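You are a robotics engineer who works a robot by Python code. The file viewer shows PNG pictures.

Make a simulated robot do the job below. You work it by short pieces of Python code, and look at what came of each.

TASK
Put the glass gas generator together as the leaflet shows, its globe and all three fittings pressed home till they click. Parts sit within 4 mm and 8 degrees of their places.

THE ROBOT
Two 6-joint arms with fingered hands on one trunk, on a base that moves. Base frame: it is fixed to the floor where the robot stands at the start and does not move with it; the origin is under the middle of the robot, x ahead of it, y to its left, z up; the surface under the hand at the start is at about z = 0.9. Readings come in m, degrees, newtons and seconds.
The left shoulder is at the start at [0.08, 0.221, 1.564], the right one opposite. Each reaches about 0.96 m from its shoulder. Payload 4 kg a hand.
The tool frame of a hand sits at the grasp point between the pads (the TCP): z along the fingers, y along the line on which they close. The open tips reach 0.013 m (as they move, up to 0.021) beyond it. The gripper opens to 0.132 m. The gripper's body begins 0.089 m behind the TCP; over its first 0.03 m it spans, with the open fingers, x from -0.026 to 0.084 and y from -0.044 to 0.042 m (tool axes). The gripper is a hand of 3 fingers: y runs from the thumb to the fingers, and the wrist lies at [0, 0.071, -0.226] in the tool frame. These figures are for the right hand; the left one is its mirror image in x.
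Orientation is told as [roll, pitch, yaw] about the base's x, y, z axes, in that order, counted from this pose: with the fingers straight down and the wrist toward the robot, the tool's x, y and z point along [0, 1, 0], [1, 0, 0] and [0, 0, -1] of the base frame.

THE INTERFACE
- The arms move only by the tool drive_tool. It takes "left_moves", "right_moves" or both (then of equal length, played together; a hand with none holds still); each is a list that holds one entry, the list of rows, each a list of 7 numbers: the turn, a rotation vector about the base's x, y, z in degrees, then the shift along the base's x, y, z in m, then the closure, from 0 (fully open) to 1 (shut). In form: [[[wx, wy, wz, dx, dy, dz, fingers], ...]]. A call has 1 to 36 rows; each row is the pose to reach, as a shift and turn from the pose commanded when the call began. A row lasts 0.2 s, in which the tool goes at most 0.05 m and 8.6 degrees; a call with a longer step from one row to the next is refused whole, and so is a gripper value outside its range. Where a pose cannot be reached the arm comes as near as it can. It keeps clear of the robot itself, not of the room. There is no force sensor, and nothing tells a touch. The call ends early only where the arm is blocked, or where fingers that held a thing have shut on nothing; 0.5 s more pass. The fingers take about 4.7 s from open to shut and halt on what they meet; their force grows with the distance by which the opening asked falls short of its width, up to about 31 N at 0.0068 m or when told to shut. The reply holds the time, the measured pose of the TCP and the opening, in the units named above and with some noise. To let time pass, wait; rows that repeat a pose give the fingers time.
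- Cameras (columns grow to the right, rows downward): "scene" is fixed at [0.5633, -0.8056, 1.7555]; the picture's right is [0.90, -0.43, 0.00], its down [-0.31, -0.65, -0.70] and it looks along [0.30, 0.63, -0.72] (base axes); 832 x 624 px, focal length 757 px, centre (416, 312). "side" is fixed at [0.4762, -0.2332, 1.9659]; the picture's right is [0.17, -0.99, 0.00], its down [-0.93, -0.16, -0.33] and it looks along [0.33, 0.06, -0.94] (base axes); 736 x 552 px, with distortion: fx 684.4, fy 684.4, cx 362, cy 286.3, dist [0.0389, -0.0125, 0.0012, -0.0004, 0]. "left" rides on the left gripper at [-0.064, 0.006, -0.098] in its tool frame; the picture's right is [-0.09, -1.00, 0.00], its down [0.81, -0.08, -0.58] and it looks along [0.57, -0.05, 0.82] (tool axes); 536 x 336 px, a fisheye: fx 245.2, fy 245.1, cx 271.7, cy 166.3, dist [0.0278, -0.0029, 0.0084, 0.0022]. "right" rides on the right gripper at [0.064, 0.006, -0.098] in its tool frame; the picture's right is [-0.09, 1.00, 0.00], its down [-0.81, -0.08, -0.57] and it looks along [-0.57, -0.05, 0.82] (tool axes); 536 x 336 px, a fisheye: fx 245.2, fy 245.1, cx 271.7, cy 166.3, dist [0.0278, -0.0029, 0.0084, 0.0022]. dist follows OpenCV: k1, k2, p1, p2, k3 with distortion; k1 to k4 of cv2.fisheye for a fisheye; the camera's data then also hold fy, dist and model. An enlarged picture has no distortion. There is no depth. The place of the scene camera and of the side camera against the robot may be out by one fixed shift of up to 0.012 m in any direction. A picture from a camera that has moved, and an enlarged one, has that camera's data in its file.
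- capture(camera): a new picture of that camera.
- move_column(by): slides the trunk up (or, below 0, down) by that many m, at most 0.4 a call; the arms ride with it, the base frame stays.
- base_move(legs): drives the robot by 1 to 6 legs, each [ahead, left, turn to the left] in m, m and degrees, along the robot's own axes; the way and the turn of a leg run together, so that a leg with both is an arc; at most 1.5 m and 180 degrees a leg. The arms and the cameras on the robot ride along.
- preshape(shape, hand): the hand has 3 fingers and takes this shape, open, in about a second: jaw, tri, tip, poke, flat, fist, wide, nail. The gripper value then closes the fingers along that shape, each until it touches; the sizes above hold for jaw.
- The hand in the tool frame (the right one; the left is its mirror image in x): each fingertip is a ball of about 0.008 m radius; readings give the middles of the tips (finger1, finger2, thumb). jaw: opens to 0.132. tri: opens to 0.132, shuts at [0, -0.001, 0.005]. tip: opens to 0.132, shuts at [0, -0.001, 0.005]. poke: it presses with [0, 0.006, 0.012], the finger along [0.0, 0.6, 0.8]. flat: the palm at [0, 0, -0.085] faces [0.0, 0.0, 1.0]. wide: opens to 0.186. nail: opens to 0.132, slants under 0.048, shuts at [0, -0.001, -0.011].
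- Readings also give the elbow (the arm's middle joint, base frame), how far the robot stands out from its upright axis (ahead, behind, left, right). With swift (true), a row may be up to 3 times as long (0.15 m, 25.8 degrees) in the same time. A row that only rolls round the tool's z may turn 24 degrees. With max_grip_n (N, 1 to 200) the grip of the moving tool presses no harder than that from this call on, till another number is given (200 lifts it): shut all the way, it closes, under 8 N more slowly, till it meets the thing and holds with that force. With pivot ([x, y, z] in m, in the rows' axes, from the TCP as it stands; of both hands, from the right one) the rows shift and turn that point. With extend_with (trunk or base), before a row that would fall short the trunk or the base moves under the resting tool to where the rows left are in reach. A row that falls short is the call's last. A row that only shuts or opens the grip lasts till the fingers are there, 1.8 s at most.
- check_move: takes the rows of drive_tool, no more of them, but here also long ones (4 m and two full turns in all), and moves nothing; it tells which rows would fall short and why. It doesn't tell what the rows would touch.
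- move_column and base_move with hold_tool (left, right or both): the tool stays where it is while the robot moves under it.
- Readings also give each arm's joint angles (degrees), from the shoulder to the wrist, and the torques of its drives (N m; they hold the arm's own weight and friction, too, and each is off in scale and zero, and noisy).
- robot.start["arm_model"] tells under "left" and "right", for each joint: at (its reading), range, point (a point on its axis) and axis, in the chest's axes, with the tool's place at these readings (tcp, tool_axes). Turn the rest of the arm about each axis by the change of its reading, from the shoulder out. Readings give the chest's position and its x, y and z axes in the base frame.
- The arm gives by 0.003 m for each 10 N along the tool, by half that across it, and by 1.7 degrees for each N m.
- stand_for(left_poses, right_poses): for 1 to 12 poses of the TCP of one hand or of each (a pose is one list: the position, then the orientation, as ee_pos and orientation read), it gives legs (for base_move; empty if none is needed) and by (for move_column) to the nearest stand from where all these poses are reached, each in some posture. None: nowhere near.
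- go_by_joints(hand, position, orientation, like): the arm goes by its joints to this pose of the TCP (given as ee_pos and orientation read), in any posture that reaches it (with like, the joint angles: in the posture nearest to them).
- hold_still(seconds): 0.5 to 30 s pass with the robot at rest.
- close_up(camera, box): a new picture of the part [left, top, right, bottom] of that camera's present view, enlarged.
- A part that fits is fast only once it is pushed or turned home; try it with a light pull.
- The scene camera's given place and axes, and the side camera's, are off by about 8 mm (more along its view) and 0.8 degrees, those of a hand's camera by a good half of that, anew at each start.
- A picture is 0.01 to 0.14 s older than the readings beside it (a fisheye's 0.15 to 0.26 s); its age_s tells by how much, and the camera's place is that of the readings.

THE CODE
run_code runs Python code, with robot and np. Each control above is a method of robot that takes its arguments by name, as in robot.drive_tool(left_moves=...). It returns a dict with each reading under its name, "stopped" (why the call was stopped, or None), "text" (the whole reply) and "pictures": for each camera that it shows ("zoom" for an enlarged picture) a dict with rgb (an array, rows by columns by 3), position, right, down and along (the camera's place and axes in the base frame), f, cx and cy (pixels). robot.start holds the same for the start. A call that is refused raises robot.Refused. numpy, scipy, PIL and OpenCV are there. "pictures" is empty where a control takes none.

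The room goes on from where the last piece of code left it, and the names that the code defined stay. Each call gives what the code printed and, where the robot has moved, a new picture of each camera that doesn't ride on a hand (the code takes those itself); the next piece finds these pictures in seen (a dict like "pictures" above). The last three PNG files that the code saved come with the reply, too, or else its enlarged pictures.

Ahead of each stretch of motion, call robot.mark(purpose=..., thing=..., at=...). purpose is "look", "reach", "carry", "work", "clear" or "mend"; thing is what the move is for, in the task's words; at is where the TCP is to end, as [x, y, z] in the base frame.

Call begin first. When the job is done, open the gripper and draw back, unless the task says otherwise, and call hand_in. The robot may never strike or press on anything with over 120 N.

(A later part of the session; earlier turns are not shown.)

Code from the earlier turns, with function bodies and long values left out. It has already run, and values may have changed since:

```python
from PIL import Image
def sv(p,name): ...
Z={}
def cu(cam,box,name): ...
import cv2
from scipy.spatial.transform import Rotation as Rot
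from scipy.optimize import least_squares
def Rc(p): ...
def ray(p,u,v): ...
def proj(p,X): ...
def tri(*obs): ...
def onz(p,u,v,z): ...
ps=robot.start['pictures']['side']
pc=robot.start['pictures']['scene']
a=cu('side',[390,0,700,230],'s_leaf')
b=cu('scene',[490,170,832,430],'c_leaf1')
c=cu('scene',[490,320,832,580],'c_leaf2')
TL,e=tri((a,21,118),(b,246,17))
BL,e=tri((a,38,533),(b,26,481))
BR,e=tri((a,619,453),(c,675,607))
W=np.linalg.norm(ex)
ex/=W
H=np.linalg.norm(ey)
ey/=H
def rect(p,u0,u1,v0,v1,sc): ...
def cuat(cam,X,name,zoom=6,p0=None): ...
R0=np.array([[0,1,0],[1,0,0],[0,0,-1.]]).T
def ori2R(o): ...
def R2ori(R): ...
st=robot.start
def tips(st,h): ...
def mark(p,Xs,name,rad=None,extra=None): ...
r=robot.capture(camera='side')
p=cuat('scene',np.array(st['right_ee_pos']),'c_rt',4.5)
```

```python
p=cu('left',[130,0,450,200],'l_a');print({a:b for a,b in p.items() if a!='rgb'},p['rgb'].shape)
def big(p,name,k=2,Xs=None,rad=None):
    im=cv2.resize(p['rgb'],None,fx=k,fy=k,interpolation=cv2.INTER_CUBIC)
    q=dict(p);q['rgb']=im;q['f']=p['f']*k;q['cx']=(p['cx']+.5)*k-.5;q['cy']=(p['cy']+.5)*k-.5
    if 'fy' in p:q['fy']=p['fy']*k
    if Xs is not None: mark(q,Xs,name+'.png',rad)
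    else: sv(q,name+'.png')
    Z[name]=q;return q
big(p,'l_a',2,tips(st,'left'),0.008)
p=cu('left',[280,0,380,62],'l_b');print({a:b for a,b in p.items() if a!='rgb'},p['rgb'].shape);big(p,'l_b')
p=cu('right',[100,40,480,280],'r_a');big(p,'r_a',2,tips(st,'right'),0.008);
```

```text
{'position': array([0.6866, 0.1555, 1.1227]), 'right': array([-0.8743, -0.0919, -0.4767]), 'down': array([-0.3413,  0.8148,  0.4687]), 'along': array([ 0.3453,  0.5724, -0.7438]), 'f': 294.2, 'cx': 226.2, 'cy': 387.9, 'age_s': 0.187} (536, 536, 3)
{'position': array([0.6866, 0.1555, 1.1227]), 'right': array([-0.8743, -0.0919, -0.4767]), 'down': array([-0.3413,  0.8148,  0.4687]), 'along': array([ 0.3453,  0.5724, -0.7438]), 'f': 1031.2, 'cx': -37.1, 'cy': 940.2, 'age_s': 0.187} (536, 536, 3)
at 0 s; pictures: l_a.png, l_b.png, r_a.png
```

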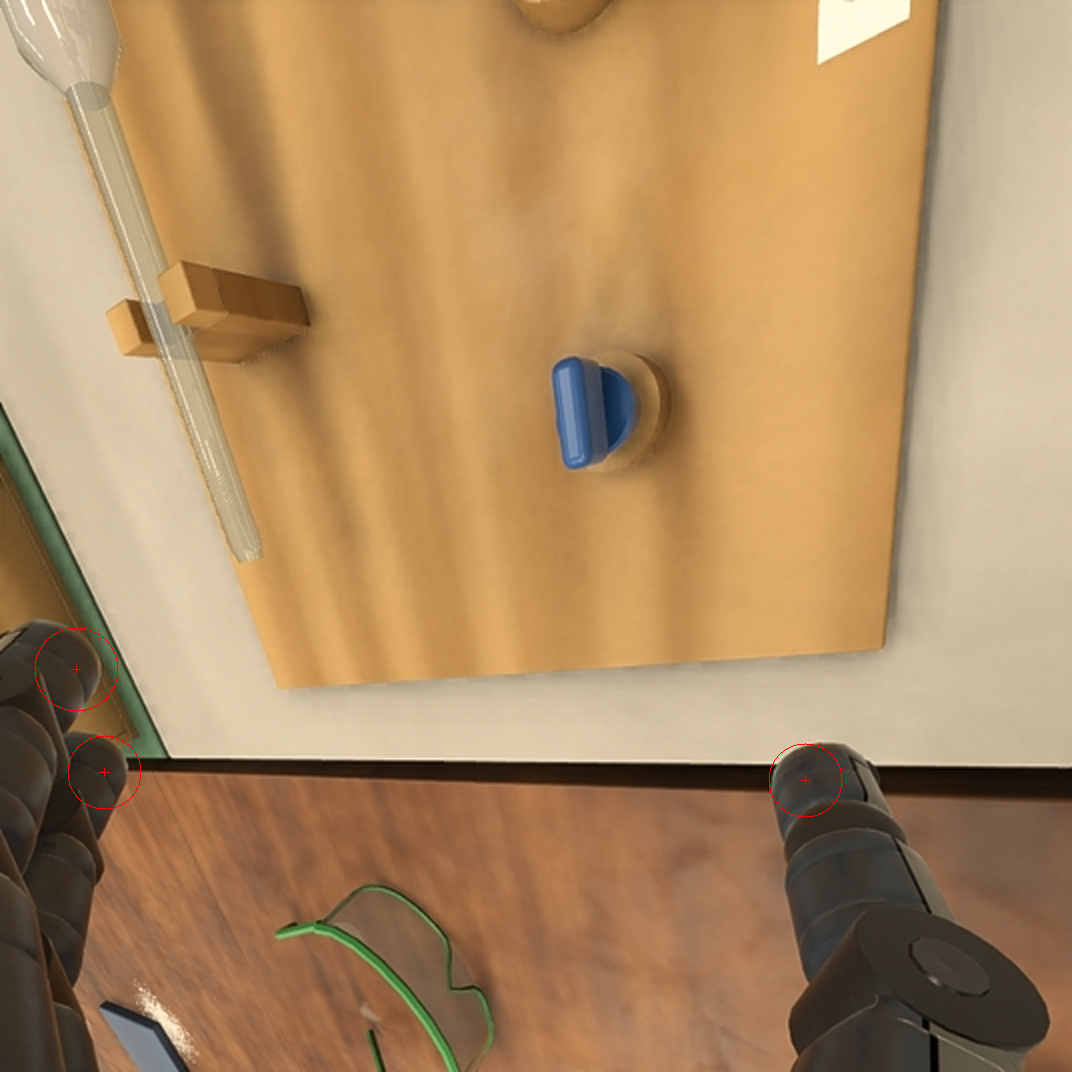

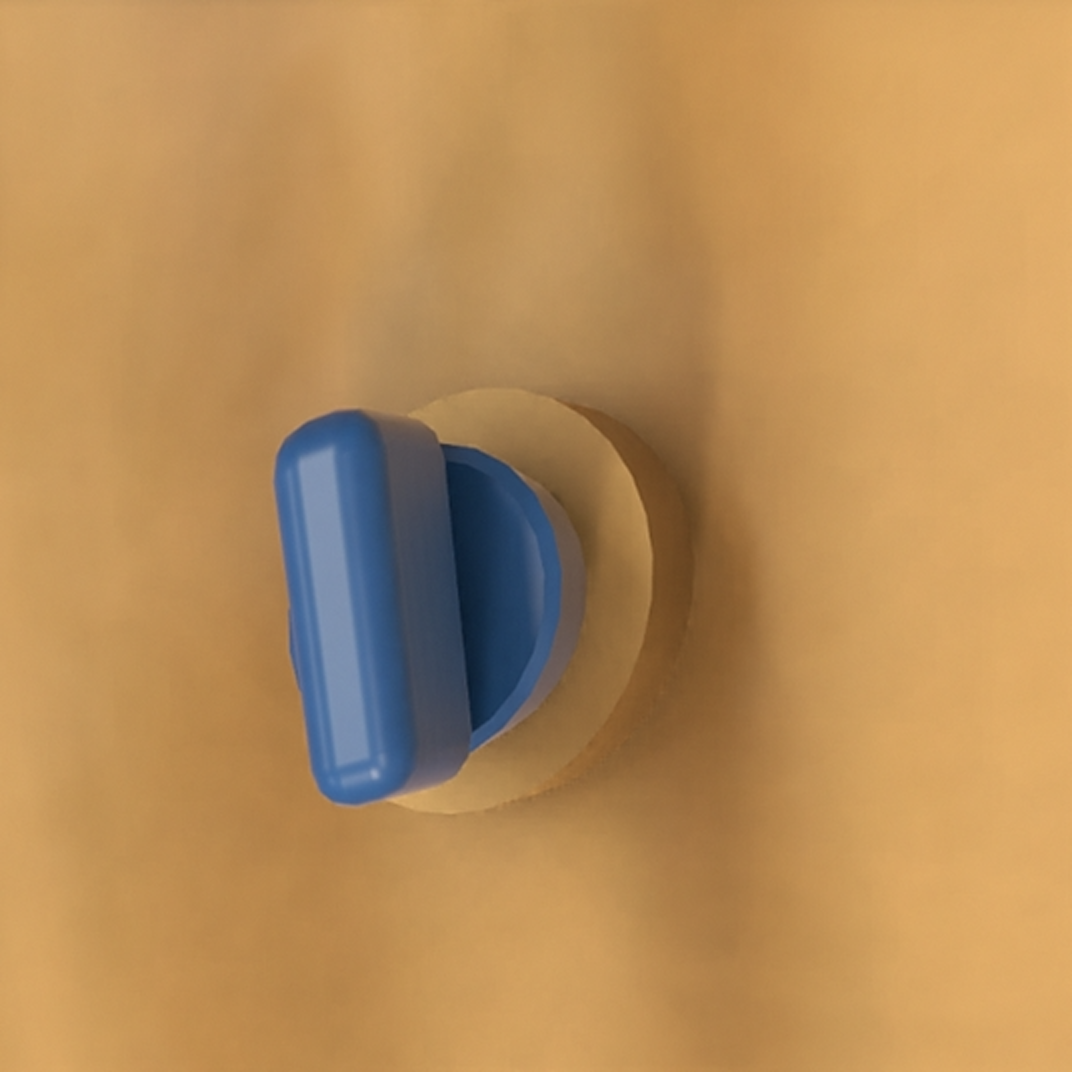

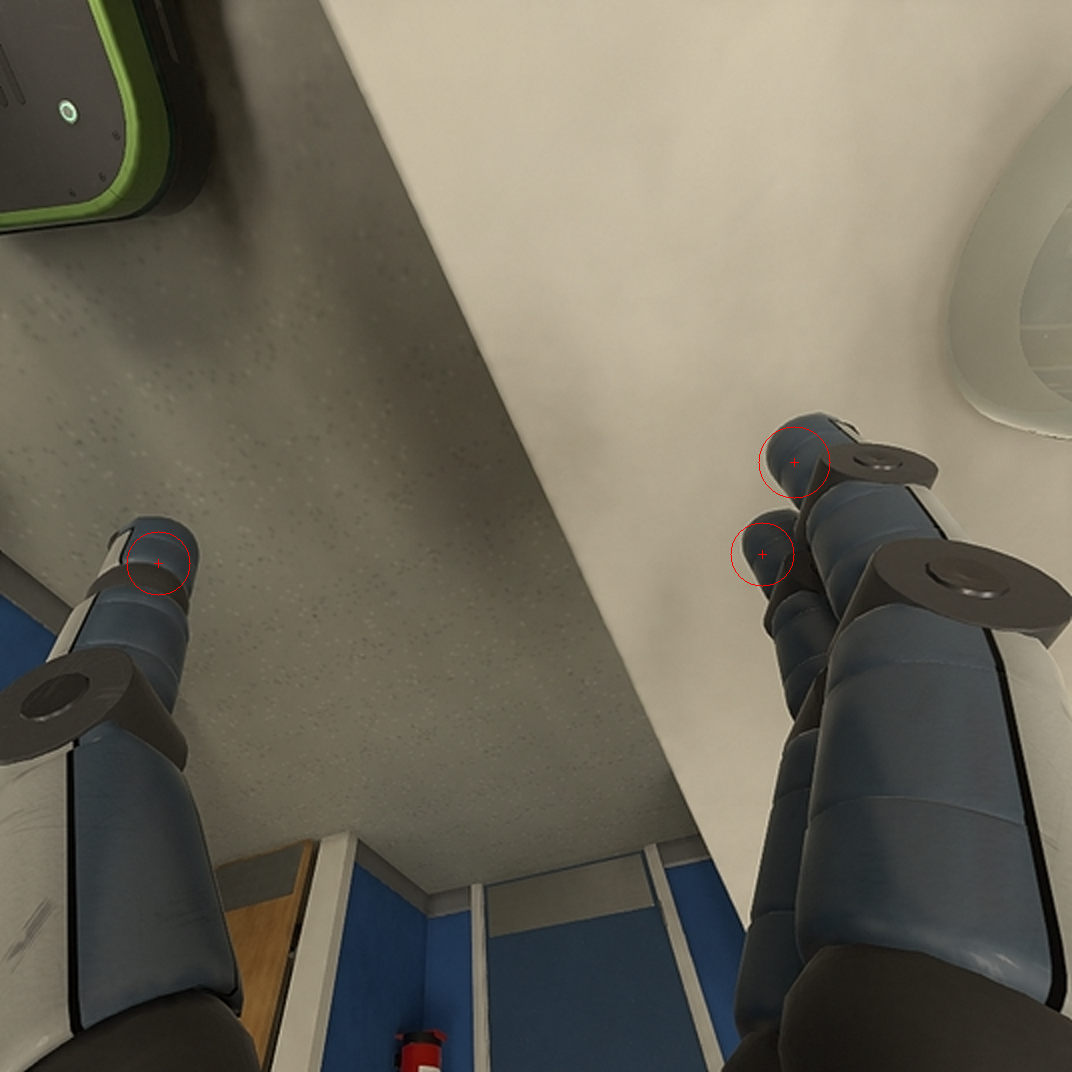

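```python
cu('scene',[205,175,365,295],'c_t1')
cu('side',[80,190,300,355],'s_t1')
cu('scene',[340,205,500,325],'c_t2');
```

```text
at 0 s; pictures: c_t1.png, s_t1.png, c_t2.png
```

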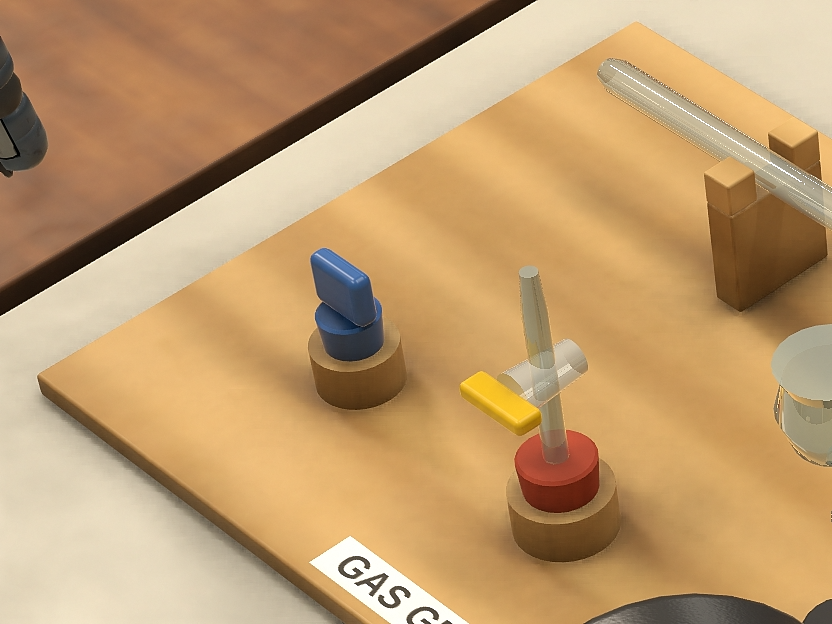

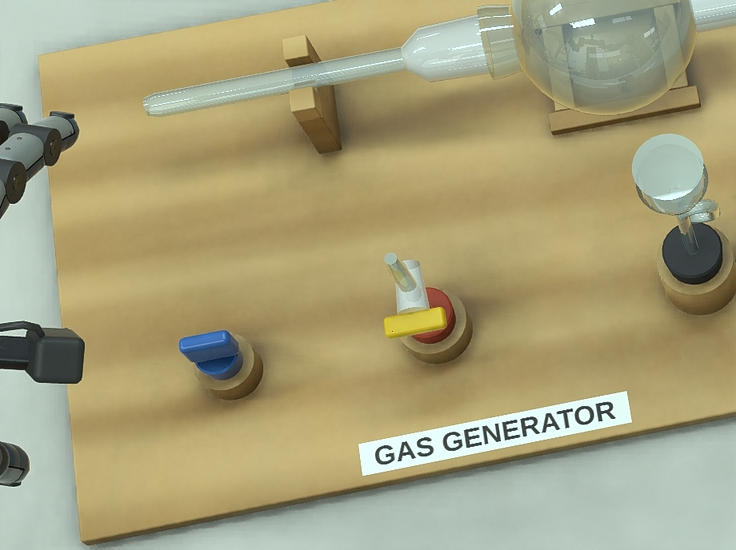

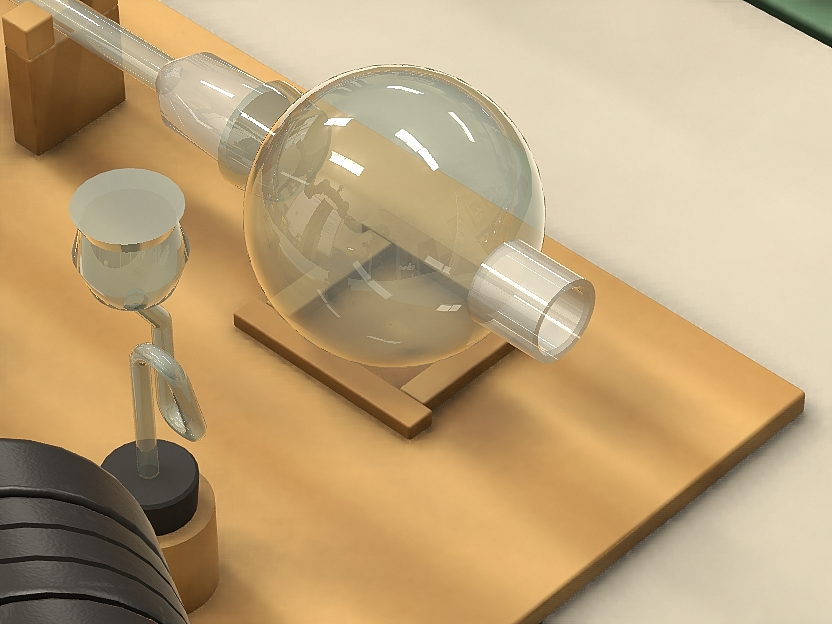

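```python
cu('side',[120,240,243,332],'s_t2')
cu('side',[200,155,400,310],'s_t3')
cu('side',[115,160,255,265],'s_t4');
```

```text
at 0 s; pictures: s_t2.png, s_t3.png, s_t4.png
```

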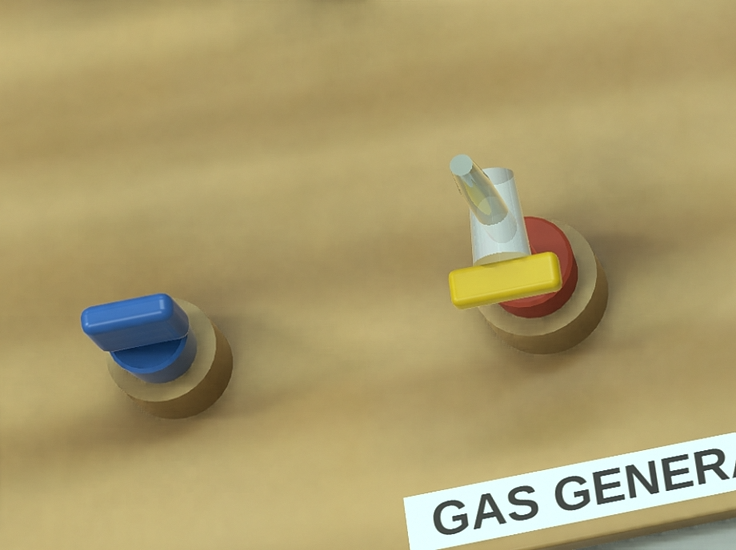

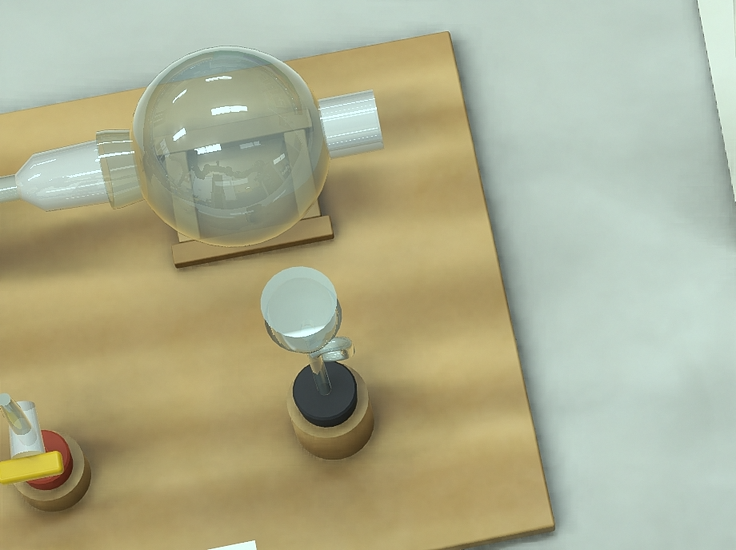

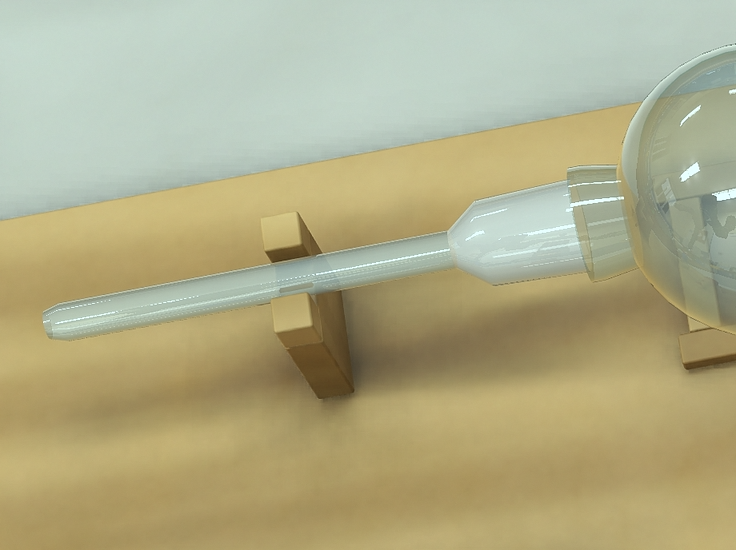

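```python
def camof(p):
    if 'cam' in p: return p['cam']
    P=np.array(p['position'])
    if np.linalg.norm(P-ps['position'])<1e-3: return 'side'
    if np.linalg.norm(P-pc['position'])<1e-3: return 'scene'
    raise
for k in ('l_a','l_b','left0'):Z[k]['cam']='left'
for k in ('r_a','right0'):Z[k]['cam']='right'
def cu(cam,box,name):
    r=robot.close_up(camera=cam,box=box); p=r['pictures']['zoom']; p['cam']=cam; Z[name]=p; sv(p,name+'.png'); return p
CAMS=['scene','side','left','right']
COR={c:np.zeros(6) for c in CAMS}
def fix(p,cor=None):
    if isinstance(p,str):p=Z[p]
    x=(cor or COR)[camof(p)]; R=Rc(p); U,_,Vt=np.linalg.svd(R);R=U@Vt
    q=dict(p); q['cam']=camof(p); q['position']=np.array(p['position'])+R@x[:3]
    R2=R@Rot.from_rotvec(x[3:]).as_matrix(); q['right'],q['down'],q['along']=R2.T
    return q
OBS=[] # (point, pic, u, v, sigma m)
def ob(n,*l,s=0.0004):
    for a in l: OBS.append((n,a[0],a[1],a[2],s))
KNOWN={}
tl,tr=tips(st,'left'),tips(st,'right')
for i in range(3): KNOWN['l%d'%i]=(tl[i],0.0007);KNOWN['r%d'%i]=(tr[i],0.0007)
ob('l0',('c_lt',596,199),('s_lt',388,41),('l_a',56,664),s=0.0008)
ob('l1',('s_lt',325,32),('l_a',91,771),s=0.0008)
ob('l2',('c_lt',227,474),('s_lt',329,440),('l_a',812,782),s=0.0008)
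ob('r0',('r_a',804,454),s=0.0008)
ob('r1',('c_rt',767,218),('r_a',776,543),s=0.0008)
ob('r2',('c_rt',193,413),('r_a',165,550),s=0.0008)
ob('trayNL',('c_t1',37.5,376),('s_t1',81,541),('l_a',884,649),s=0.0006)
ob('trayFL',('c_t1',637,21),('s_t1',38.5,56),('l_a',279,689),s=0.0006)
ob('trayFR',('c_t2',805,392),('s_t3',449,31),s=0.0006)
ob('lab1',('c_t1',349.5,536.5),('s_t1',359,444.5),('l_a',818,64))
ob('lab2',('c_t1',310,562),('s_t1',363,476),('l_a',910,17))
ob('post1',('c_t1',793,134),('s_t4',281,232))
ob('post2',('c_t1',729.5,172.5),('s_t4',292,313),('l_a',192,295))
ob('taptip',('c_t1',528.5,272),('s_t2',460.5,165))
ob('bluetop',('c_t1',341,267),('s_t2',127,312),('l_b',333,605),s=0.0007)
ob('funtop',('c_t2',128,207),('s_t3',298.5,302))
ob('globe',('c_t2',395,215.5),('s_t3',231,145.5))
ob('neck',('c_b1',416,131.5),('s_b1',427,129.5))
ob('sneck',('c_b1',619,365),('s_b1',622,131))
ob('lneck',('c_b1',127.5,420),('s_b1',161,429.5))
ob('ball',('c_b1',407,376),('s_b1',388,241),s=0.0006)
ob('leafTL',('s_leaf',21,118),('c_leaf1',246,17),s=0.001)
ob('leafBL',('s_leaf',38,533),('c_leaf1',26,481),s=0.0012)
ob('leafBR',('s_leaf',619,453),('c_leaf2',675,607),s=0.0012)
ob('redtop',('c_t1',557,457),('s_t2',531,262),s=0.0006)
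ob('blktop',('c_t2',150,473),('s_t3',324.5,390.5),s=0.0005)
SAMEZ=[['trayNL','trayFL','trayFR'],['post1','post2'],['leafBL','leafBR'],['lab1','lab2']]
VERT=[['neck','ball'],['funtop','blktop'],['taptip','redtop']]
PT={}
def BA(verbose=True):
    names=sorted({o[0] for o in OBS})
    x0=[np.concatenate([COR[c] for c in CAMS]),np.zeros(3)]
    for n in names:
        x0.append(KNOWN[n][0] if n in KNOWN else tri(*[(fix(o[1]),o[2],o[3]) for o in OBS if o[0]==n])[0])
    x0=np.concatenate(x0)
    pre=[]
    for n,k,u,v,s in OBS:
        p=Z[k];R=Rc(p);U,_,Vt=np.linalg.svd(R);R=U@Vt;o,d=ray(p,u,v);dc=np.linalg.solve(Rc(p),d);dc/=dc[2]
        pre.append((names.index(n),CAMS.index(camof(p)),o,R,dc,s))
    def res(x,full=False):
        C=x[:24].reshape(4,6);sh=x[24:27];P=x[27:].reshape(-1,3);r=[]
        dR=[Rot.from_rotvec(c[3:]).as_matrix() for c in C]
        for i,ci,o,R,dc,s in pre:
            q=dR[ci].T@(R.T@(P[i]-o)-C[ci,:3]);r+=list((q[:2]-dc[:2]*q[2])/s)
        if full:return np.array(r).reshape(-1,2)
        for n,(X,s) in KNOWN.items():
            if n in names:r+=list((P[names.index(n)]-X)/s)
        for g in SAMEZ:
            for a in g[1:]: r.append((P[names.index(a)][2]-P[names.index(g[0])][2])/0.0004)
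        for a,b in VERT: r+=list((P[names.index(a)][:2]-P[names.index(b)][:2])/0.0006)
        for ci,p in enumerate((pc,ps)):
            r+=list((C[ci,:3]-Rc(p).T@sh)/np.array([.004,.004,.007]))+list(C[ci,3:]/np.radians(.5))
        for ci in (2,3): r+=list(C[ci,:3]/np.array([.002,.002,.004]))+list(C[ci,3:]/np.radians(.3))
        r+=list(sh/0.006)
        return np.array(r)
    S=least_squares(res,x0,loss='soft_l1',f_scale=2,x_scale=0.001)
    for i,c in enumerate(CAMS):COR[c]=S.x[6*i:6*i+6];print(c,COR[c][:3]*1000,np.degrees(COR[c][3:]))
    cov=np.sqrt(np.diag(np.linalg.inv(S.jac.T@S.jac)))
    rr=res(S.x,True)
    for i,n in enumerate(names):
        PT[n]=S.x[27+3*i:30+3*i]
        if verbose:print(n,PT[n],np.round(cov[27+3*i:30+3*i]*1000,1),[(o[1],round(float(np.linalg.norm(rr[j])*o[4]*1000),1)) for j,o in enumerate(OBS) if o[0]==n])
    print('cost',S.cost)
BA()
```

```text
scene [-5.8194  5.5496  8.4247] [-0.278  -0.6183  0.5118]
side [-3.4965  7.2993  0.5213] [-0.4345 -0.162   0.3946]
left [0.022  0.1318 4.111 ] [-0.1241  0.1595 -0.4467]
right [-1.7311  2.1033  1.059 ] [-0.0914 -0.1022 -0.1035]
ball [ 0.8353 -0.3     1.0107] [1.  1.2 2. ] [('c_b1', 0.3), ('s_b1', 0.5)]
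blktop [ 0.8257 -0.0483  0.9522] [0.7 1.  1.4] [('c_t2', 0.3), ('s_t3', 0.4)]
bluetop [0.7431 0.1654 0.9572] [0.8 0.9 1.3] [('c_t1', 0.1), ('s_t2', 0.4), ('l_b', 0.5)]
funtop [ 0.8258 -0.0484  1.0527] [0.7 1.  1.4] [('c_t2', 0.1), ('s_t3', 0.1)]
globe [0.9345 0.0171 0.9562] [0.9 1.  1.4] [('c_t2', 0.2), ('s_t3', 0.2)]
l0 [0.795  0.2097 1.0645] [0.6 0.6 0.6] [('c_lt', 0.5), ('s_lt', 0.7), ('l_a', 0.6)]
l1 [0.7945 0.2328 1.0649] [0.6 0.6 0.6] [('s_lt', 0.8), ('l_a', 0.9)]
l2 [0.664  0.2208 0.9937] [0.6 0.6 0.6] [('c_lt', 0.3), ('s_lt', 1.3), ('l_a', 0.8)]
lab1 [0.7166 0.0967 0.911 ] [0.6 0.8 0.9] [('c_t1', 0.3), ('s_t1', 0.1), ('l_a', 0.3)]
lab2 [0.7018 0.0909 0.911 ] [0.6 0.8 0.9] [('c_t1', 0.1), ('s_t1', 0.2), ('l_a', 0.1)]
leafBL [ 0.947  -0.2219  0.9056] [1.7 1.7 2.9] [('s_leaf', 0.8), ('c_leaf1', 1.0)]
leafBR [ 1.0763 -0.621   0.9056] [2.6 2.  2.9] [('s_leaf', 0.9), ('c_leaf2', 0.9)]
leafTL [ 1.0889 -0.1758  1.1654] [2.  1.6 2.5] [('s_leaf', 0.4), ('c_leaf1', 0.4)]
lneck [ 0.7932 -0.2525  0.9639] [0.9 1.2 1.7] [('c_b1', 0.2), ('s_b1', 0.2)]
neck [ 0.8352 -0.3     1.0865] [1.  1.2 2. ] [('c_b1', 0.0), ('s_b1', 0.0)]
post1 [0.894  0.1607 0.9603] [0.8 0.9 1.1] [('c_t1', 0.0), ('s_t4', 0.0)]
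post2 [0.8677 0.1503 0.9603] [0.8 0.8 1.1] [('c_t1', 0.7), ('s_t4', 0.3), ('l_a', 2.0)]
r0 [ 0.6951 -0.3272  0.982 ] [0.6 0.6 0.7] [('r_a', 0.4)]
r1 [ 0.6948 -0.351   0.9818] [0.6 0.6 0.6] [('c_rt', 0.6), ('r_a', 0.5)]
r2 [ 0.5456 -0.3395  0.9825] [0.6 0.6 0.7] [('c_rt', 0.5), ('r_a', 0.5)]
redtop [0.7786 0.0717 0.9389] [0.7 1.1 1.4] [('c_t1', 0.3), ('s_t2', 0.9)]
sneck [ 0.8545 -0.348   1.0581] [1.1 1.3 2. ] [('c_b1', 0.3), ('s_b1', 0.3)]
taptip [0.7786 0.0723 1.0116] [0.6 1.  1.2] [('c_t1', 0.1), ('s_t2', 0.3)]
trayFL [0.8906 0.3084 0.9095] [1.1 1.3 1.2] [('c_t1', 0.5), ('s_t1', 0.7), ('l_a', 0.9)]
trayFR [ 1.0341 -0.0635  0.9094] [1.4 1.1 1.2] [('c_t2', 0.2), ('s_t3', 0.2)]
trayNL [0.6492 0.2151 0.9094] [0.7 1.  1.2] [('c_t1', 0.2), ('s_t1', 0.4), ('l_a', 0.3)]
cost 29.546822529616787
at 0 s; pictures: none, as the robot has not moved
```

```python
def unit(v): v=np.array(v,float);return v/np.linalg.norm(v)
def dirv(az,el): a,e=np.radians([az,el]);return np.array([np.cos(a)*np.cos(e),np.sin(a)*np.cos(e),np.sin(e)])
def circ(C,n,r,N=72):
    n=unit(n);a=unit(np.cross(n,[0.3,0.5,0.1]));b=np.cross(n,a);t=np.linspace(0,2*np.pi,N)
    return np.array(C)+r*(np.outer(np.cos(t),a)+np.outer(np.sin(t),b))
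def overlay(k,curves,name=None,spheres=(),crop=None,sc=1,dots=True,pts=()):
    p=fix(k);im=p['rgb'].copy();off=np.zeros(2)
    if crop: im=im[crop[1]:crop[3],crop[0]:crop[2]];off=np.array(crop[:2])
    if sc!=1: im=cv2.resize(im,None,fx=sc,fy=sc,interpolation=cv2.INTER_CUBIC)
    im=np.ascontiguousarray(im);cs=list(curves)
    for C,r in spheres:
        d=C-p['position'];D=np.linalg.norm(d);cs.append(circ(C-d/D*r*r/D,d,r*np.sqrt(1-r*r/D/D),120))
    for cv in cs:
        q=(proj(p,cv)-off+.5)*sc-.5
        for u,v in q:
            if abs(u)<5000 and abs(v)<5000: cv2.circle(im,(int(u*16),int(v*16)),14,(255,0,0),-1,cv2.LINE_AA,4)
    for X in pts:
        u,v=(proj(p,X)[0]-off+.5)*sc-.5
        if abs(u)<5000 and abs(v)<5000: cv2.drawMarker(im,(int(round(u)),int(round(v))),(0,255,0),cv2.MARKER_CROSS,13,1)
    if name: Image.fromarray(im).save(name+'.png')
    return im
UP=np.array([0,0,1.])
aT=dirv(-68.3,42);aB=dirv(131.7,42)
mT,mB,mN=PT['sneck'].copy(),PT['lneck'].copy(),PT['neck'].copy()
def basecurves():
    return [circ(mN,UP,0.0198),circ(mN,UP,0.0165),circ(mN-0.035*UP,UP,0.0198),circ(mT,aT,0.0128),circ(mT,aT,0.0098),circ(mT-0.025*aT,aT,0.0123),circ(mB,aB,0.0108,48),circ(mB,aB,0.0075,36),circ(mB-0.022*aB,aB,0.0102,48)]
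overlay('c_b1',basecurves(),'o1',[(PT['ball'],0.047)],crop=[60,30,700,620],sc=1.7)
overlay('s_b1',basecurves(),'o2',[(PT['ball'],0.047)],crop=[90,30,690,520],sc=2);
```

```text
at 0 s; pictures: o1.png, o2.png
```

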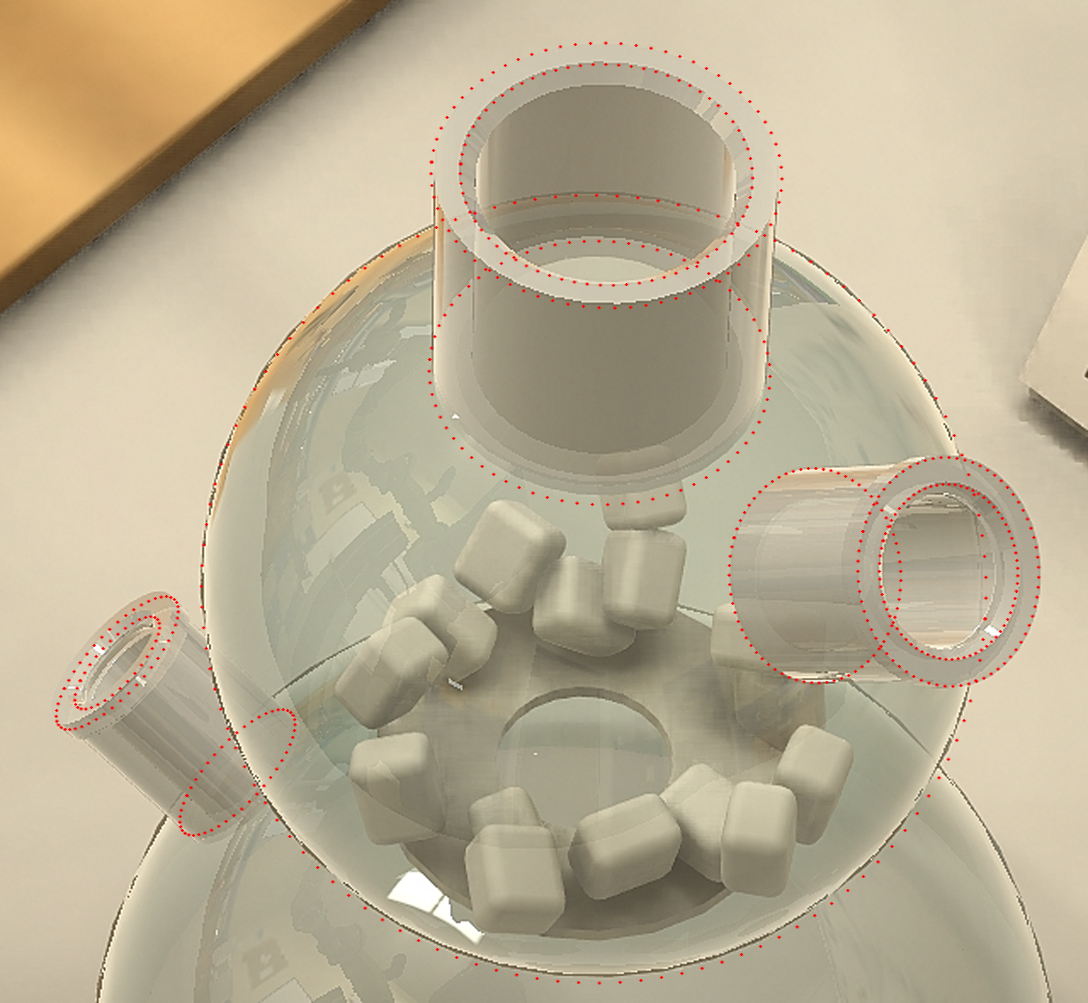

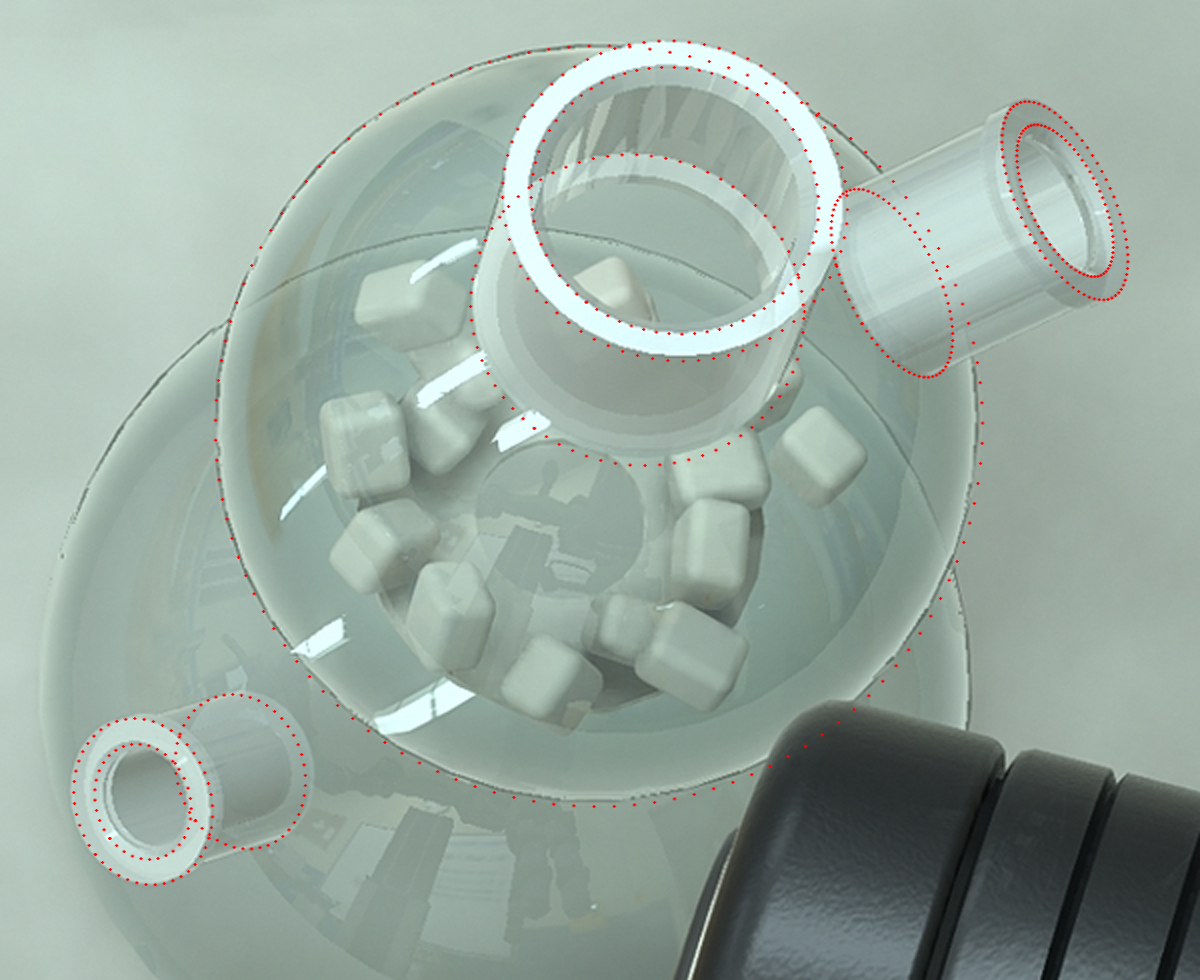

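```python
AM=st['arm_model']
IDX=[0,1,3,4,5,6]
def rod(a,t):
    K=np.array([[0,-a[2],a[1]],[a[2],0,-a[0]],[-a[1],a[0],0]]);return np.eye(3)+np.sin(t)*K+(1-np.cos(t))*K@K
AMn={h:dict(at=np.array(AM[h]['at'])[IDX],pt=np.array(AM[h]['point'])[IDX],ax=np.array([unit(a) for a in np.array(AM[h]['axis'])[IDX]]),tcp=np.array(AM[h]['tcp']),R=np.array(AM[h]['tool_axes']).T,rg=np.array(AM[h]['range'])[IDX]) for h in AM}
def fk(h,q,chest):
    m=AMn[h];t,R=chest;t=t.copy();R=R.copy();P=[];A=[]
    for i in range(6):
        p=R@m['pt'][i]+t;a=R@m['ax'][i];P.append(p);A.append(a)
        D=rod(a,np.radians(q[i]-m['at'][i]));t=D@(t-p)+p;R=D@R
    return R@m['tcp']+t,R@m['R'],np.array(P),np.array(A)
def chest_of(s): return np.array(s['chest position']),np.array(s['chest axes']).T
def chest_at(x,y,hd,dz=0):
    Rz=rod(UP,np.radians(hd));c=chest_of(st);return Rz@c[0]+np.array([x,y,dz]),Rz@c[1]
def ik(h,X,R,chest,q0,it=40):
    q=np.array(q0,float)
    for k in range(it):
        x,r,P,A=fk(h,q,chest);e=np.r_[X-x,0.2*Rot.from_matrix(R@r.T).as_rotvec()]
        if np.linalg.norm(e)<2e-4:break
        J=np.vstack([np.cross(A,x-P).T,0.2*A.T]);dq=np.degrees(J.T@np.linalg.solve(J@J.T+1e-4*np.eye(6),e))
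        q+=dq*min(1,25/np.abs(dq).max())
    return q,np.linalg.norm(e)
def qof(s,h): return np.array(s[h+'_joint angles'])[IDX]
for h in ('left','right'):
    x,r,P,A=fk(h,qof(st,h),chest_of(st));print(x,R2ori(r),(P[4]-x)@r,A[5]@r)
E1,E2=dirv(21.3,0),dirv(111.3,0)
for u,v in [(88,501),(400,433),(735,357)]:
    X=onz(fix(ps),u,v,0.9);print('edge',X,X@E1,X@E2)
X=onz(fix(ps),40,511,0.9);print('wood edge',X,X@E1,X@E2)
print(tri((fix(pc),88,553),(fix('r_a'),150,195)))
for n,a,b in [('k1',('c_lt',462,135),('s_lt',334,103)),('k2',('c_lt',553,176),('s_lt',378,60)),('t1',('c_lt',163,358),('s_lt',280,431))]:
    X,e=tri((fix(a[0]),*a[1:]),(fix(b[0]),*b[1:]));print(n,(X-st['left_ee_pos'])@ori2R(st['left_orientation']),e)
def T(*l): return tri(*[(fix(a[0]),a[1],a[2]) for a in l])
print('stem tip',T(('c_t1',604,70),('s_t4',47,324),('l_a',249,558)))
print('g neck',T(('c_t2',566,320),('s_t3',378,119)))
print('cone start',T(('c_t2',168,80),('s_t4',453,249)))
print('collar',T(('c_t2',255,128),('s_t4',583,224)))
print('yellow',T(('c_t1',500,396),('s_t2',504,276)))
```

```text
[0.7244 0.2213 1.0356] [  0.0019 -28.7109   0.0044] [-0.0001  0.0707 -0.2256] [ 0.      0.6429 -0.766 ]
[ 0.6175 -0.3383  0.988 ] [ 0.0556 -0.1724  0.0476] [-0.      0.0708 -0.2256] [-0.0001 -0.6428  0.766 ]
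edge [0.4322 0.177  0.9   ] 0.46700171158155956 0.00794360852912034
edge [ 0.6029 -0.2621  0.9   ] 0.46648995884576866 -0.4632349914861928
edge [ 0.8065 -0.7617  0.9   ] 0.4747492044929347 -1.0026003021543912
wood edge [0.4081 0.2417 0.9   ] 0.46798808853458795 0.07695629411247007
(array([ 0.4127, -0.2309,  0.7996]), [0.0676, 0.0676])
k1 [-0.0205  0.0592 -0.0501] [0.0001, 0.0001]
k2 [-0.0195  0.0709 -0.0177] [0.0002, 0.0002]
t1 [-0.0095 -0.0579 -0.0492] [0.0, 0.0]
stem tip (array([0.8528, 0.2236, 0.9586]), [0.0012, 0.0006, 0.0008])
g neck (array([ 0.9595, -0.0467,  0.9555]), [0.0004, 0.0004])
cone start (array([0.8989, 0.1088, 0.9547]), [0.0004, 0.0004])
collar (array([0.9116, 0.0695, 0.9598]), [0.0003, 0.0003])
yellow (array([0.763 , 0.0662, 0.9745]), [0.0001, 0.0001])
at 0 s; pictures: none, as the robot has not moved
```

```python
print(tri((fix(pc),48,582),(fix('r_a'),68,111)))
for z in (0.2,0.25,0.3,0.35): print(z,onz(fix(pc),88,553,z),onz(fix(pc),113,615,z),onz(fix(pc),30,550,z),onz(fix('r_a'),170,150,z),onz(fix('r_a'),130,10,z),onz(fix('r_a'),50,228,z))
XB,YB=dirv(-68.5,0),dirv(21.5,0)
def frame(z,y):
    z=unit(z);y=np.array(y,float);y=unit(y-z*(y@z));return np.stack([np.cross(y,z),y,z],1)
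def minrot(a,b):
    a,b=unit(a),unit(b);c=np.cross(a,b);return rod(unit(c),np.arctan2(np.linalg.norm(c),a@b)) if np.linalg.norm(c)>1e-9 else np.eye(3)
ball=np.array([0.8352,-0.300,1.011]);G=PT['globe'].copy()
def tiltX(deg): return np.sin(np.radians(deg))*XB-np.cos(np.radians(deg))*UP
Rdn=frame(-UP,YB)
POS={'left':{
 'blue pick':(PT['bluetop']-0.005*UP,Rdn),'blue up':(PT['bluetop']+0.04*UP,Rdn),
 'blue in':(mB+0.028*aB,minrot(UP,aB)@Rdn),'blue pre':(mB+0.07*aB,minrot(UP,aB)@Rdn),
 'steady':(ball,frame(tiltX(55),YB)),
 'globe pick':(G,frame(tiltX(-20),YB)),'globe hi':(ball+[0,0,0.33],frame(tiltX(70),YB)),'globe in':(ball+[0,0,0.135],frame(tiltX(70),YB))},
 'right':{
 'steady':(mN-0.008*UP,frame(tiltX(-35),YB)),
 'tap pick':(PT['redtop'],frame(-UP,-XB)),'tap up':(PT['redtop']+0.1*UP,frame(-UP,-XB)),
 'tap in':(mT+0.012*aT,frame(-aT,-XB)),'tap out':(mT+0.11*aT,frame(-aT,-XB)),
 'tapb pick':(PT['redtop']+0.04*UP,Rdn),'tapb in':(mT+0.05*aT,frame(-aT,YB)),
 'fun pick':(PT['funtop'],frame(-UP,dirv(140,0))),'fun in':(ball+[0,0,0.31],frame(-UP,dirv(140,0))),'fun hi':(ball+[0,0,0.36],frame(-UP,dirv(140,0)))}}
def best_ik(h,X,R,ch):
    out=[]
    for q5 in (0,60,-60):
      for q7 in (0,110,-110):
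        q,e=ik(h,X,R,ch,[0,30,60,q5,-90,q7]);q=(q+180)%360-180
        m=min((q-AMn[h]['rg'][:,0]).min(),(AMn[h]['rg'][:,1]-q).min())
        if e<1e-3 and q[4]<0 and q[2]>0: return q,m
    return None,-99
def show(e1,e2,hd,dz=0):
    P=e1*E1+e2*E2;ch=chest_at(P[0],P[1],hd,dz);print('stand',P,hd)
    for h in POS:
        for n,(X,R) in POS[h].items():
            q,m=best_ik(h,X,R,ch);print('  ',h,n,None if q is None else np.round(q),round(m))
show(0.08,-0.40,21.3);show(0.12,-0.40,21.3)
```

```text
(array([ 0.315 , -0.1676,  0.6607]), [0.0643, 0.0643])
0.2 [0.2198 0.2046 0.2   ] [0.2452 0.0421 0.2   ] [0.1057 0.2673 0.2   ] [ 0.2321 -0.1759  0.2   ] [ 0.2398 -0.0431  0.2   ] [ 0.0168 -0.2457  0.2   ]
0.25 [0.2307 0.172  0.25  ] [0.2554 0.0148 0.25  ] [0.1203 0.2327 0.25  ] [ 0.2543 -0.1816  0.25  ] [ 0.2615 -0.0563  0.25  ] [ 0.0512 -0.2474  0.25  ]
0.3 [0.2417 0.1395 0.3   ] [ 0.2655 -0.0125  0.3   ] [0.135  0.1982 0.3   ] [ 0.2765 -0.1873  0.3   ] [ 0.2833 -0.0696  0.3   ] [ 0.0856 -0.2492  0.3   ]
0.35 [0.2527 0.1069 0.35  ] [ 0.2757 -0.0398  0.35  ] [0.1497 0.1636 0.35  ] [ 0.2987 -0.193   0.35  ] [ 0.3051 -0.0828  0.35  ] [ 0.12   -0.2509  0.35  ]
stand [ 0.2198 -0.3436  0.    ] 21.3
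   left blue pick None -99
   left blue up None -99
   left blue in [-18.  23.  60.  45. -97.   2.] 18
   left blue pre [ -15.   18.   71.   46. -104.    5.] 11
   left steady None -99
   left globe pick None -99
   left globe hi [ -18.   43.   71.   85. -117.   33.] -2
   left globe in [ -18.   41.   41.   71. -110.   -1.] 5
   right steady [   9.   34.   60.   30. -138.   -8.] -23
   right tap pick None -99
   right tap up None -99
   right tap in [  16.   24.   78.    8. -104. -104.] 11
   right tap out [  23.   30.   79.    8. -113. -110.] 2
   right tapb pick None -99
   right tapb in [  21.   43.   40.   27. -138.  -28.] -23
   right fun pick [-31.  52.  31. -40. -86. -83.] 29
   right fun in [ -12.   37.  108.  -46. -121. -140.] -6
   right fun hi [ -12.   43.  107.  -49. -125. -145.] -10
stand [ 0.2571 -0.3291  0.    ] 21.3
   left blue pick None -99
   left blue up [   6.   47.   29.   -4. -117.   -6.] -2
   left blue in [-20.  16.  70.  46. -98.   5.] 17
   left blue pre [ -17.   12.   80.   46. -105.    8.] 10
   left steady [-22.  45.  20.  56. -97.  -9.] 18
   left globe pick None -99
   left globe hi [ -20.   37.   82.   87. -116.   38.] -1
   left globe in [ -20.   32.   57.   73. -111.    6.] 4
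   right steady [  10.   27.   72.   32. -143.   -5.] -28
   right tap pick None -99
   right tap up None -99
   right tap in [  17.   18.   87.    8. -107. -105.] 8
   right tap out [  25.   24.   89.    8. -116. -112.] -1
   right tapb pick None -99
   right tapb in [  22.   34.   57.   30. -145.  -25.] -30
   right fun pick [-33.  41.  51. -40. -94. -88.] 21
   right fun in [ -13.   33.  116.  -49. -125. -143.] -10
   right fun hi [ -13.   40.  116.  -52. -129. -149.] -14
at 0 s; pictures: none, as the robot has not moved
```

```python
def sang(a,u,v):
    u=u-a*(a@u);v=v-a*(a@v);return np.arctan2(a@np.cross(u,v),u@v)
def cr(a,b): return np.array([a[1]*b[2]-a[2]*b[1],a[2]*b[0]-a[0]*b[2],a[0]*b[1]-a[1]*b[0]])
def sang(a,u,v):
    u=u-a*(a@u);v=v-a*(a@v);return np.arctan2(a@cr(u,v),u@v)
mL=AMn['left'];u0=mL['pt'][2]-mL['pt'][1];f0=mL['pt'][4]-mL['pt'][2];L1=np.linalg.norm(u0);L2=np.linalg.norm(f0)
au0=np.arctan2(u0[2],u0[0]);af0=np.arctan2(f0[2],f0[0]);a50=np.arctan2(0.0624,0.998)
WT=np.array([0,0.0707,-0.2256]);FT=np.array([0,-0.6428,0.766])
def aik(h,X,R,ch,flip=False,geo=False):
    t,C=ch;W=C.T@(X+R@WT-t);F=C.T@R@FT;tx=C.T@R[:,0]
    if h=='right': W=W*[1,-1,1];F=F*[1,-1,1];tx=-tx*[1,-1,1]
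    d=W-np.array([0.0742,0.221,0.0]);q1=np.arctan2(d[1],d[0]);r=np.hypot(d[0],d[1]);D=np.hypot(r,d[2])
    if D>L1+L2: return None
    b=np.arccos((D*D-L1*L1-L2*L2)/(2*L1*L2));au=np.arctan2(d[2],r)-np.arctan2(L2*np.sin(b),L1+L2*np.cos(b));a5=au+b+a50-af0
    e=np.array([np.cos(q1),np.sin(q1),0]);n=np.array([-np.sin(q1),np.cos(q1),0]);A=e*np.cos(a5)+UP*np.sin(a5)
    q6=-np.arccos(np.clip(A@F,-1,1));k=cr(A,F);k/=np.linalg.norm(k)
    if flip:k=-k;q6=-q6
    q5=sang(-A,n,k);q7=sang(-F,k,tx)
    q=np.degrees([q1,np.radians(36.63)+au-au0,np.radians(56.73)+b-(af0-au0),q5,q6,q7])
    if geo:
        M=np.array([1,1 if h=='left' else -1,1]);S=np.array([0.0742,0.221,0.0]);El=S+L1*(e*np.cos(au)+UP*np.sin(au))
        return q,t+C@(S*M),t+C@(El*M),t+C@(W*M),C@(A*M)
    return q
for h in ('left','right'): print(aik(h,np.array(st[h+'_ee_pos']),ori2R(st[h+'_orientation']),chest_of(st)),qof(st,h))
def marg(h,poses,ch):
    m=99
    for X,R in poses:
        q=aik(h,X,R,ch)
        if q is None:return -99
        m=min(m,115-abs(q[4]),(q[2]-22)/2,147-q[2],170-abs(q[5]),164-abs(q[3]),q[0]+50)
    return m
RB=minrot(UP,aB);RT=minrot(UP,aT)
def blueopts():
    for sg in (1,-1):
        for th in (-30,-15,0,15,30,45):
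            R=frame(tiltX(th),sg*YB);yield (sg,th),[(PT['bluetop']-0.005*UP,R),(PT['bluetop']+0.03*UP,R),(mB+0.028*aB,RB@R),(mB+0.07*aB,RB@R)]
def tapopts():
    for nm,y in (('c',-XB),('c2',XB),('b',YB),('b2',-YB)):
        R=frame(-UP,y);yield nm,[(PT['redtop'],R),(PT['redtop']+0.1*UP,R),(mT+0.012*aT,RT@R),(mT+0.10*aT,RT@R)]
def globeopts():
    for az in (-60,-45,-30,0,30,45,60,120,135,150,-120,-135,-150):
      for th in (-30,0,30):
        y=rod(UP,np.radians(az))@YB;R=frame(rod(y,-np.radians(th))@-UP,y)
        for yw in (-30,0,30,60,90):
            R2=rod(UP,np.radians(yw))@minrot(XB,UP)@R
            yield (az,th,yw),[(G,R),(G+0.07*UP,R),(ball+[0,0,.32],R2),(ball+[0,0,.135],R2)]
for hd in (0,21.3):
  for e1 in (0.12,0.16,0.19):
    for e2 in (-0.2,-0.3,-0.4,-0.5):
        P=e1*E1+e2*E2;ch=chest_at(P[0],P[1],hd)
        o=[]
        for h,f in (('left',blueopts),('right',tapopts),('left',globeopts)):
            l=sorted([(round(marg(h,p,ch)),n) for n,p in f()],key=lambda a:-a[0]);o.append(l[:3])
        print(hd,e1,e2,o)
```

```text
[   0.0086   37.3591   55.0466   -0.0047 -103.8134   -0.1109] [   0.    36.6   56.7    0.  -104.6    0. ]
[  10.9676   47.8701   26.6425   -7.6711 -113.9097  -11.7118] [  11.    45.5   31.4   -7.8 -116.   -12. ]
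0 0.12 -0.2 [[(10, (-1, -30)), (10, (-1, -15)), (5, (-1, 0))], [(-99, 'c'), (-99, 'c2'), (-99, 'b')], [(15, (-150, -30, 0)), (14, (-135, -30, -30)), (14, (-135, -30, 0))]]
0 0.12 -0.3 [[(3, (-1, 30)), (2, (-1, -30)), (2, (-1, 45))], [(-99, 'c'), (-99, 'c2'), (-99, 'b')], [(21, (-135, -30, -30)), (21, (-135, -30, 0)), (20, (120, 30, -30))]]
0 0.12 -0.4 [[(18, (-1, 45)), (14, (-1, 30)), (11, (-1, 15))], [(-99, 'c'), (-99, 'c2'), (-99, 'b')], [(24, (120, 30, -30)), (24, (-120, -30, -30)), (24, (-135, -30, -30))]]
0 0.12 -0.5 [[(23, (-1, 15)), (18, (-1, 30)), (9, (-1, -15))], [(-99, 'c'), (-99, 'c2'), (-99, 'b')], [(25, (120, 30, -30)), (25, (-120, -30, -30)), (25, (-135, -30, -30))]]
0 0.16 -0.2 [[(9, (-1, -15)), (6, (-1, -30)), (6, (-1, 0))], [(6, 'b2'), (-99, 'c'), (-99, 'c2')], [(20, (-135, -30, -30)), (18, (120, 30, -30)), (17, (-120, -30, -30))]]
0 0.16 -0.3 [[(3, (-1, -30)), (-2, (-1, 15)), (-3, (-1, 45))], [(-99, 'c'), (-99, 'c2'), (-99, 'b')], [(26, (-135, -30, -30)), (25, (120, 30, -30)), (24, (-120, -30, -30))]]
0 0.16 -0.4 [[(18, (-1, 45)), (15, (-1, 30)), (12, (-1, 15))], [(-99, 'c'), (-99, 'c2'), (-99, 'b')], [(29, (-135, -30, -30)), (28, (120, 30, -30)), (27, (-120, -30, -30))]]
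0 0.16 -0.5 [[(24, (-1, 15)), (22, (-1, 30)), (13, (-1, -15))], [(-99, 'c'), (-99, 'c2'), (-99, 'b')], [(28, (-135, -30, -30)), (24, (120, 30, -30)), (23, (-120, -30, -30))]]
0 0.19 -0.2 [[(7, (-1, 0)), (5, (-1, -15)), (2, (-1, -30))], [(5, 'b2'), (-99, 'c'), (-99, 'c2')], [(23, (-135, -30, -30)), (21, (-120, -30, -30)), (19, (120, 30, -30))]]
0 0.19 -0.3 [[(4, (-1, -30)), (-1, (-1, 15)), (-3, (-1, -15))], [(-4, 'b2'), (-99, 'c'), (-99, 'c2')], [(29, (-135, -30, -30)), (28, (120, 30, -30)), (27, (-120, -30, -30))]]
0 0.19 -0.4 [[(18, (-1, 45)), (16, (-1, 30)), (14, (-1, 15))], [(-99, 'c'), (-99, 'c2'), (-99, 'b')], [(27, (-135, -30, -30)), (26, (-150, 0, -30)), (25, (135, 0, 0))]]
0 0.19 -0.5 [[(25, (-1, 15)), (25, (-1, 30)), (19, (-1, -15))], [(-99, 'c'), (-99, 'c2'), (-99, 'b')], [(24, (120, 0, 0)), (23, (-135, -30, -30)), (22, (-150, 0, -30))]]
21.3 0.12 -0.2 [[(2, (-1, 15)), (0, (-1, 0)), (-4, (-1, -15))], [(15, 'b2'), (-99, 'c'), (-99, 'c2')], [(-99, (-60, -30, -30)), (-99, (-60, -30, 0)), (-99, (-60, -30, 30))]]
21.3 0.12 -0.3 [[(2, (-1, -15)), (0, (-1, -30)), (-1, (-1, 30))], [(6, 'b2'), (-14, 'c2'), (-99, 'c')], [(1, (-135, -30, -30)), (1, (-135, -30, 0)), (-6, (-150, -30, 30))]]
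21.3 0.12 -0.4 [[(10, (-1, 30)), (7, (-1, 45)), (5, (-1, 15))], [(-99, 'c'), (-99, 'c2'), (-99, 'b')], [(11, (-135, -30, -30)), (11, (-135, -30, 0)), (10, (120, 30, -30))]]
21.3 0.12 -0.5 [[(17, (-1, 15)), (11, (-1, 30)), (6, (-1, -15))], [(-99, 'c'), (-99, 'c2'), (-99, 'b')], [(14, (120, 30, -30)), (14, (120, 30, 0)), (14, (-120, -30, -30))]]
21.3 0.16 -0.2 [[(0, (-1, 15)), (-4, (-1, 0)), (-6, (1, 0))], [(15, 'b2'), (3, 'c'), (-99, 'c2')], [(-3, (-150, -30, 0)), (-99, (-60, -30, -30)), (-99, (-60, -30, 0))]]
21.3 0.16 -0.3 [[(0, (-1, -15)), (-3, (-1, 30)), (-3, (-1, 45))], [(5, 'b2'), (-18, 'c2'), (-99, 'c')], [(13, (-135, -30, -30)), (11, (120, 30, -30)), (10, (-120, -30, -30))]]
21.3 0.16 -0.4 [[(13, (-1, 45)), (10, (-1, 30)), (5, (-1, 15))], [(-3, 'b2'), (-99, 'c'), (-99, 'c2')], [(18, (120, 30, -30)), (18, (-135, -30, -30)), (17, (-120, -30, -30))]]
21.3 0.16 -0.5 [[(18, (-1, 30)), (17, (-1, 15)), (7, (-1, -15))], [(-99, 'c'), (-99, 'c2'), (-99, 'b')], [(20, (120, 30, -30)), (20, (120, 30, 0)), (20, (-120, -30, -30))]]
21.3 0.19 -0.2 [[(-3, (-1, 15)), (-7, (-1, 0)), (-7, (-1, 30))], [(15, 'b2'), (0, 'c'), (-24, 'b')], [(6, (-135, -30, -30)), (3, (120, 30, -30)), (0, (-120, -30, -30))]]
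21.3 0.19 -0.3 [[(-3, (-1, -15)), (-4, (-1, 0)), (-6, (-1, 45))], [(5, 'b2'), (-20, 'c2'), (-99, 'c')], [(15, (120, 30, -30)), (15, (-120, -30, -30)), (15, (-135, -30, -30))]]
21.3 0.19 -0.4 [[(14, (-1, 45)), (10, (-1, 30)), (5, (-1, 15))], [(-2, 'b2'), (-12, 'c2'), (-99, 'c')], [(22, (120, 30, -30)), (22, (-120, -30, -30)), (22, (-135, -30, -30))]]
21.3 0.19 -0.5 [[(20, (-1, 30)), (18, (-1, 15)), (12, (-1, 45))], [(-99, 'c'), (-99, 'c2'), (-99, 'b')], [(24, (120, 30, -30)), (24, (-120, -30, -30)), (24, (-135, -30, -30))]]
at 0 s; pictures: none, as the robot has not moved
```

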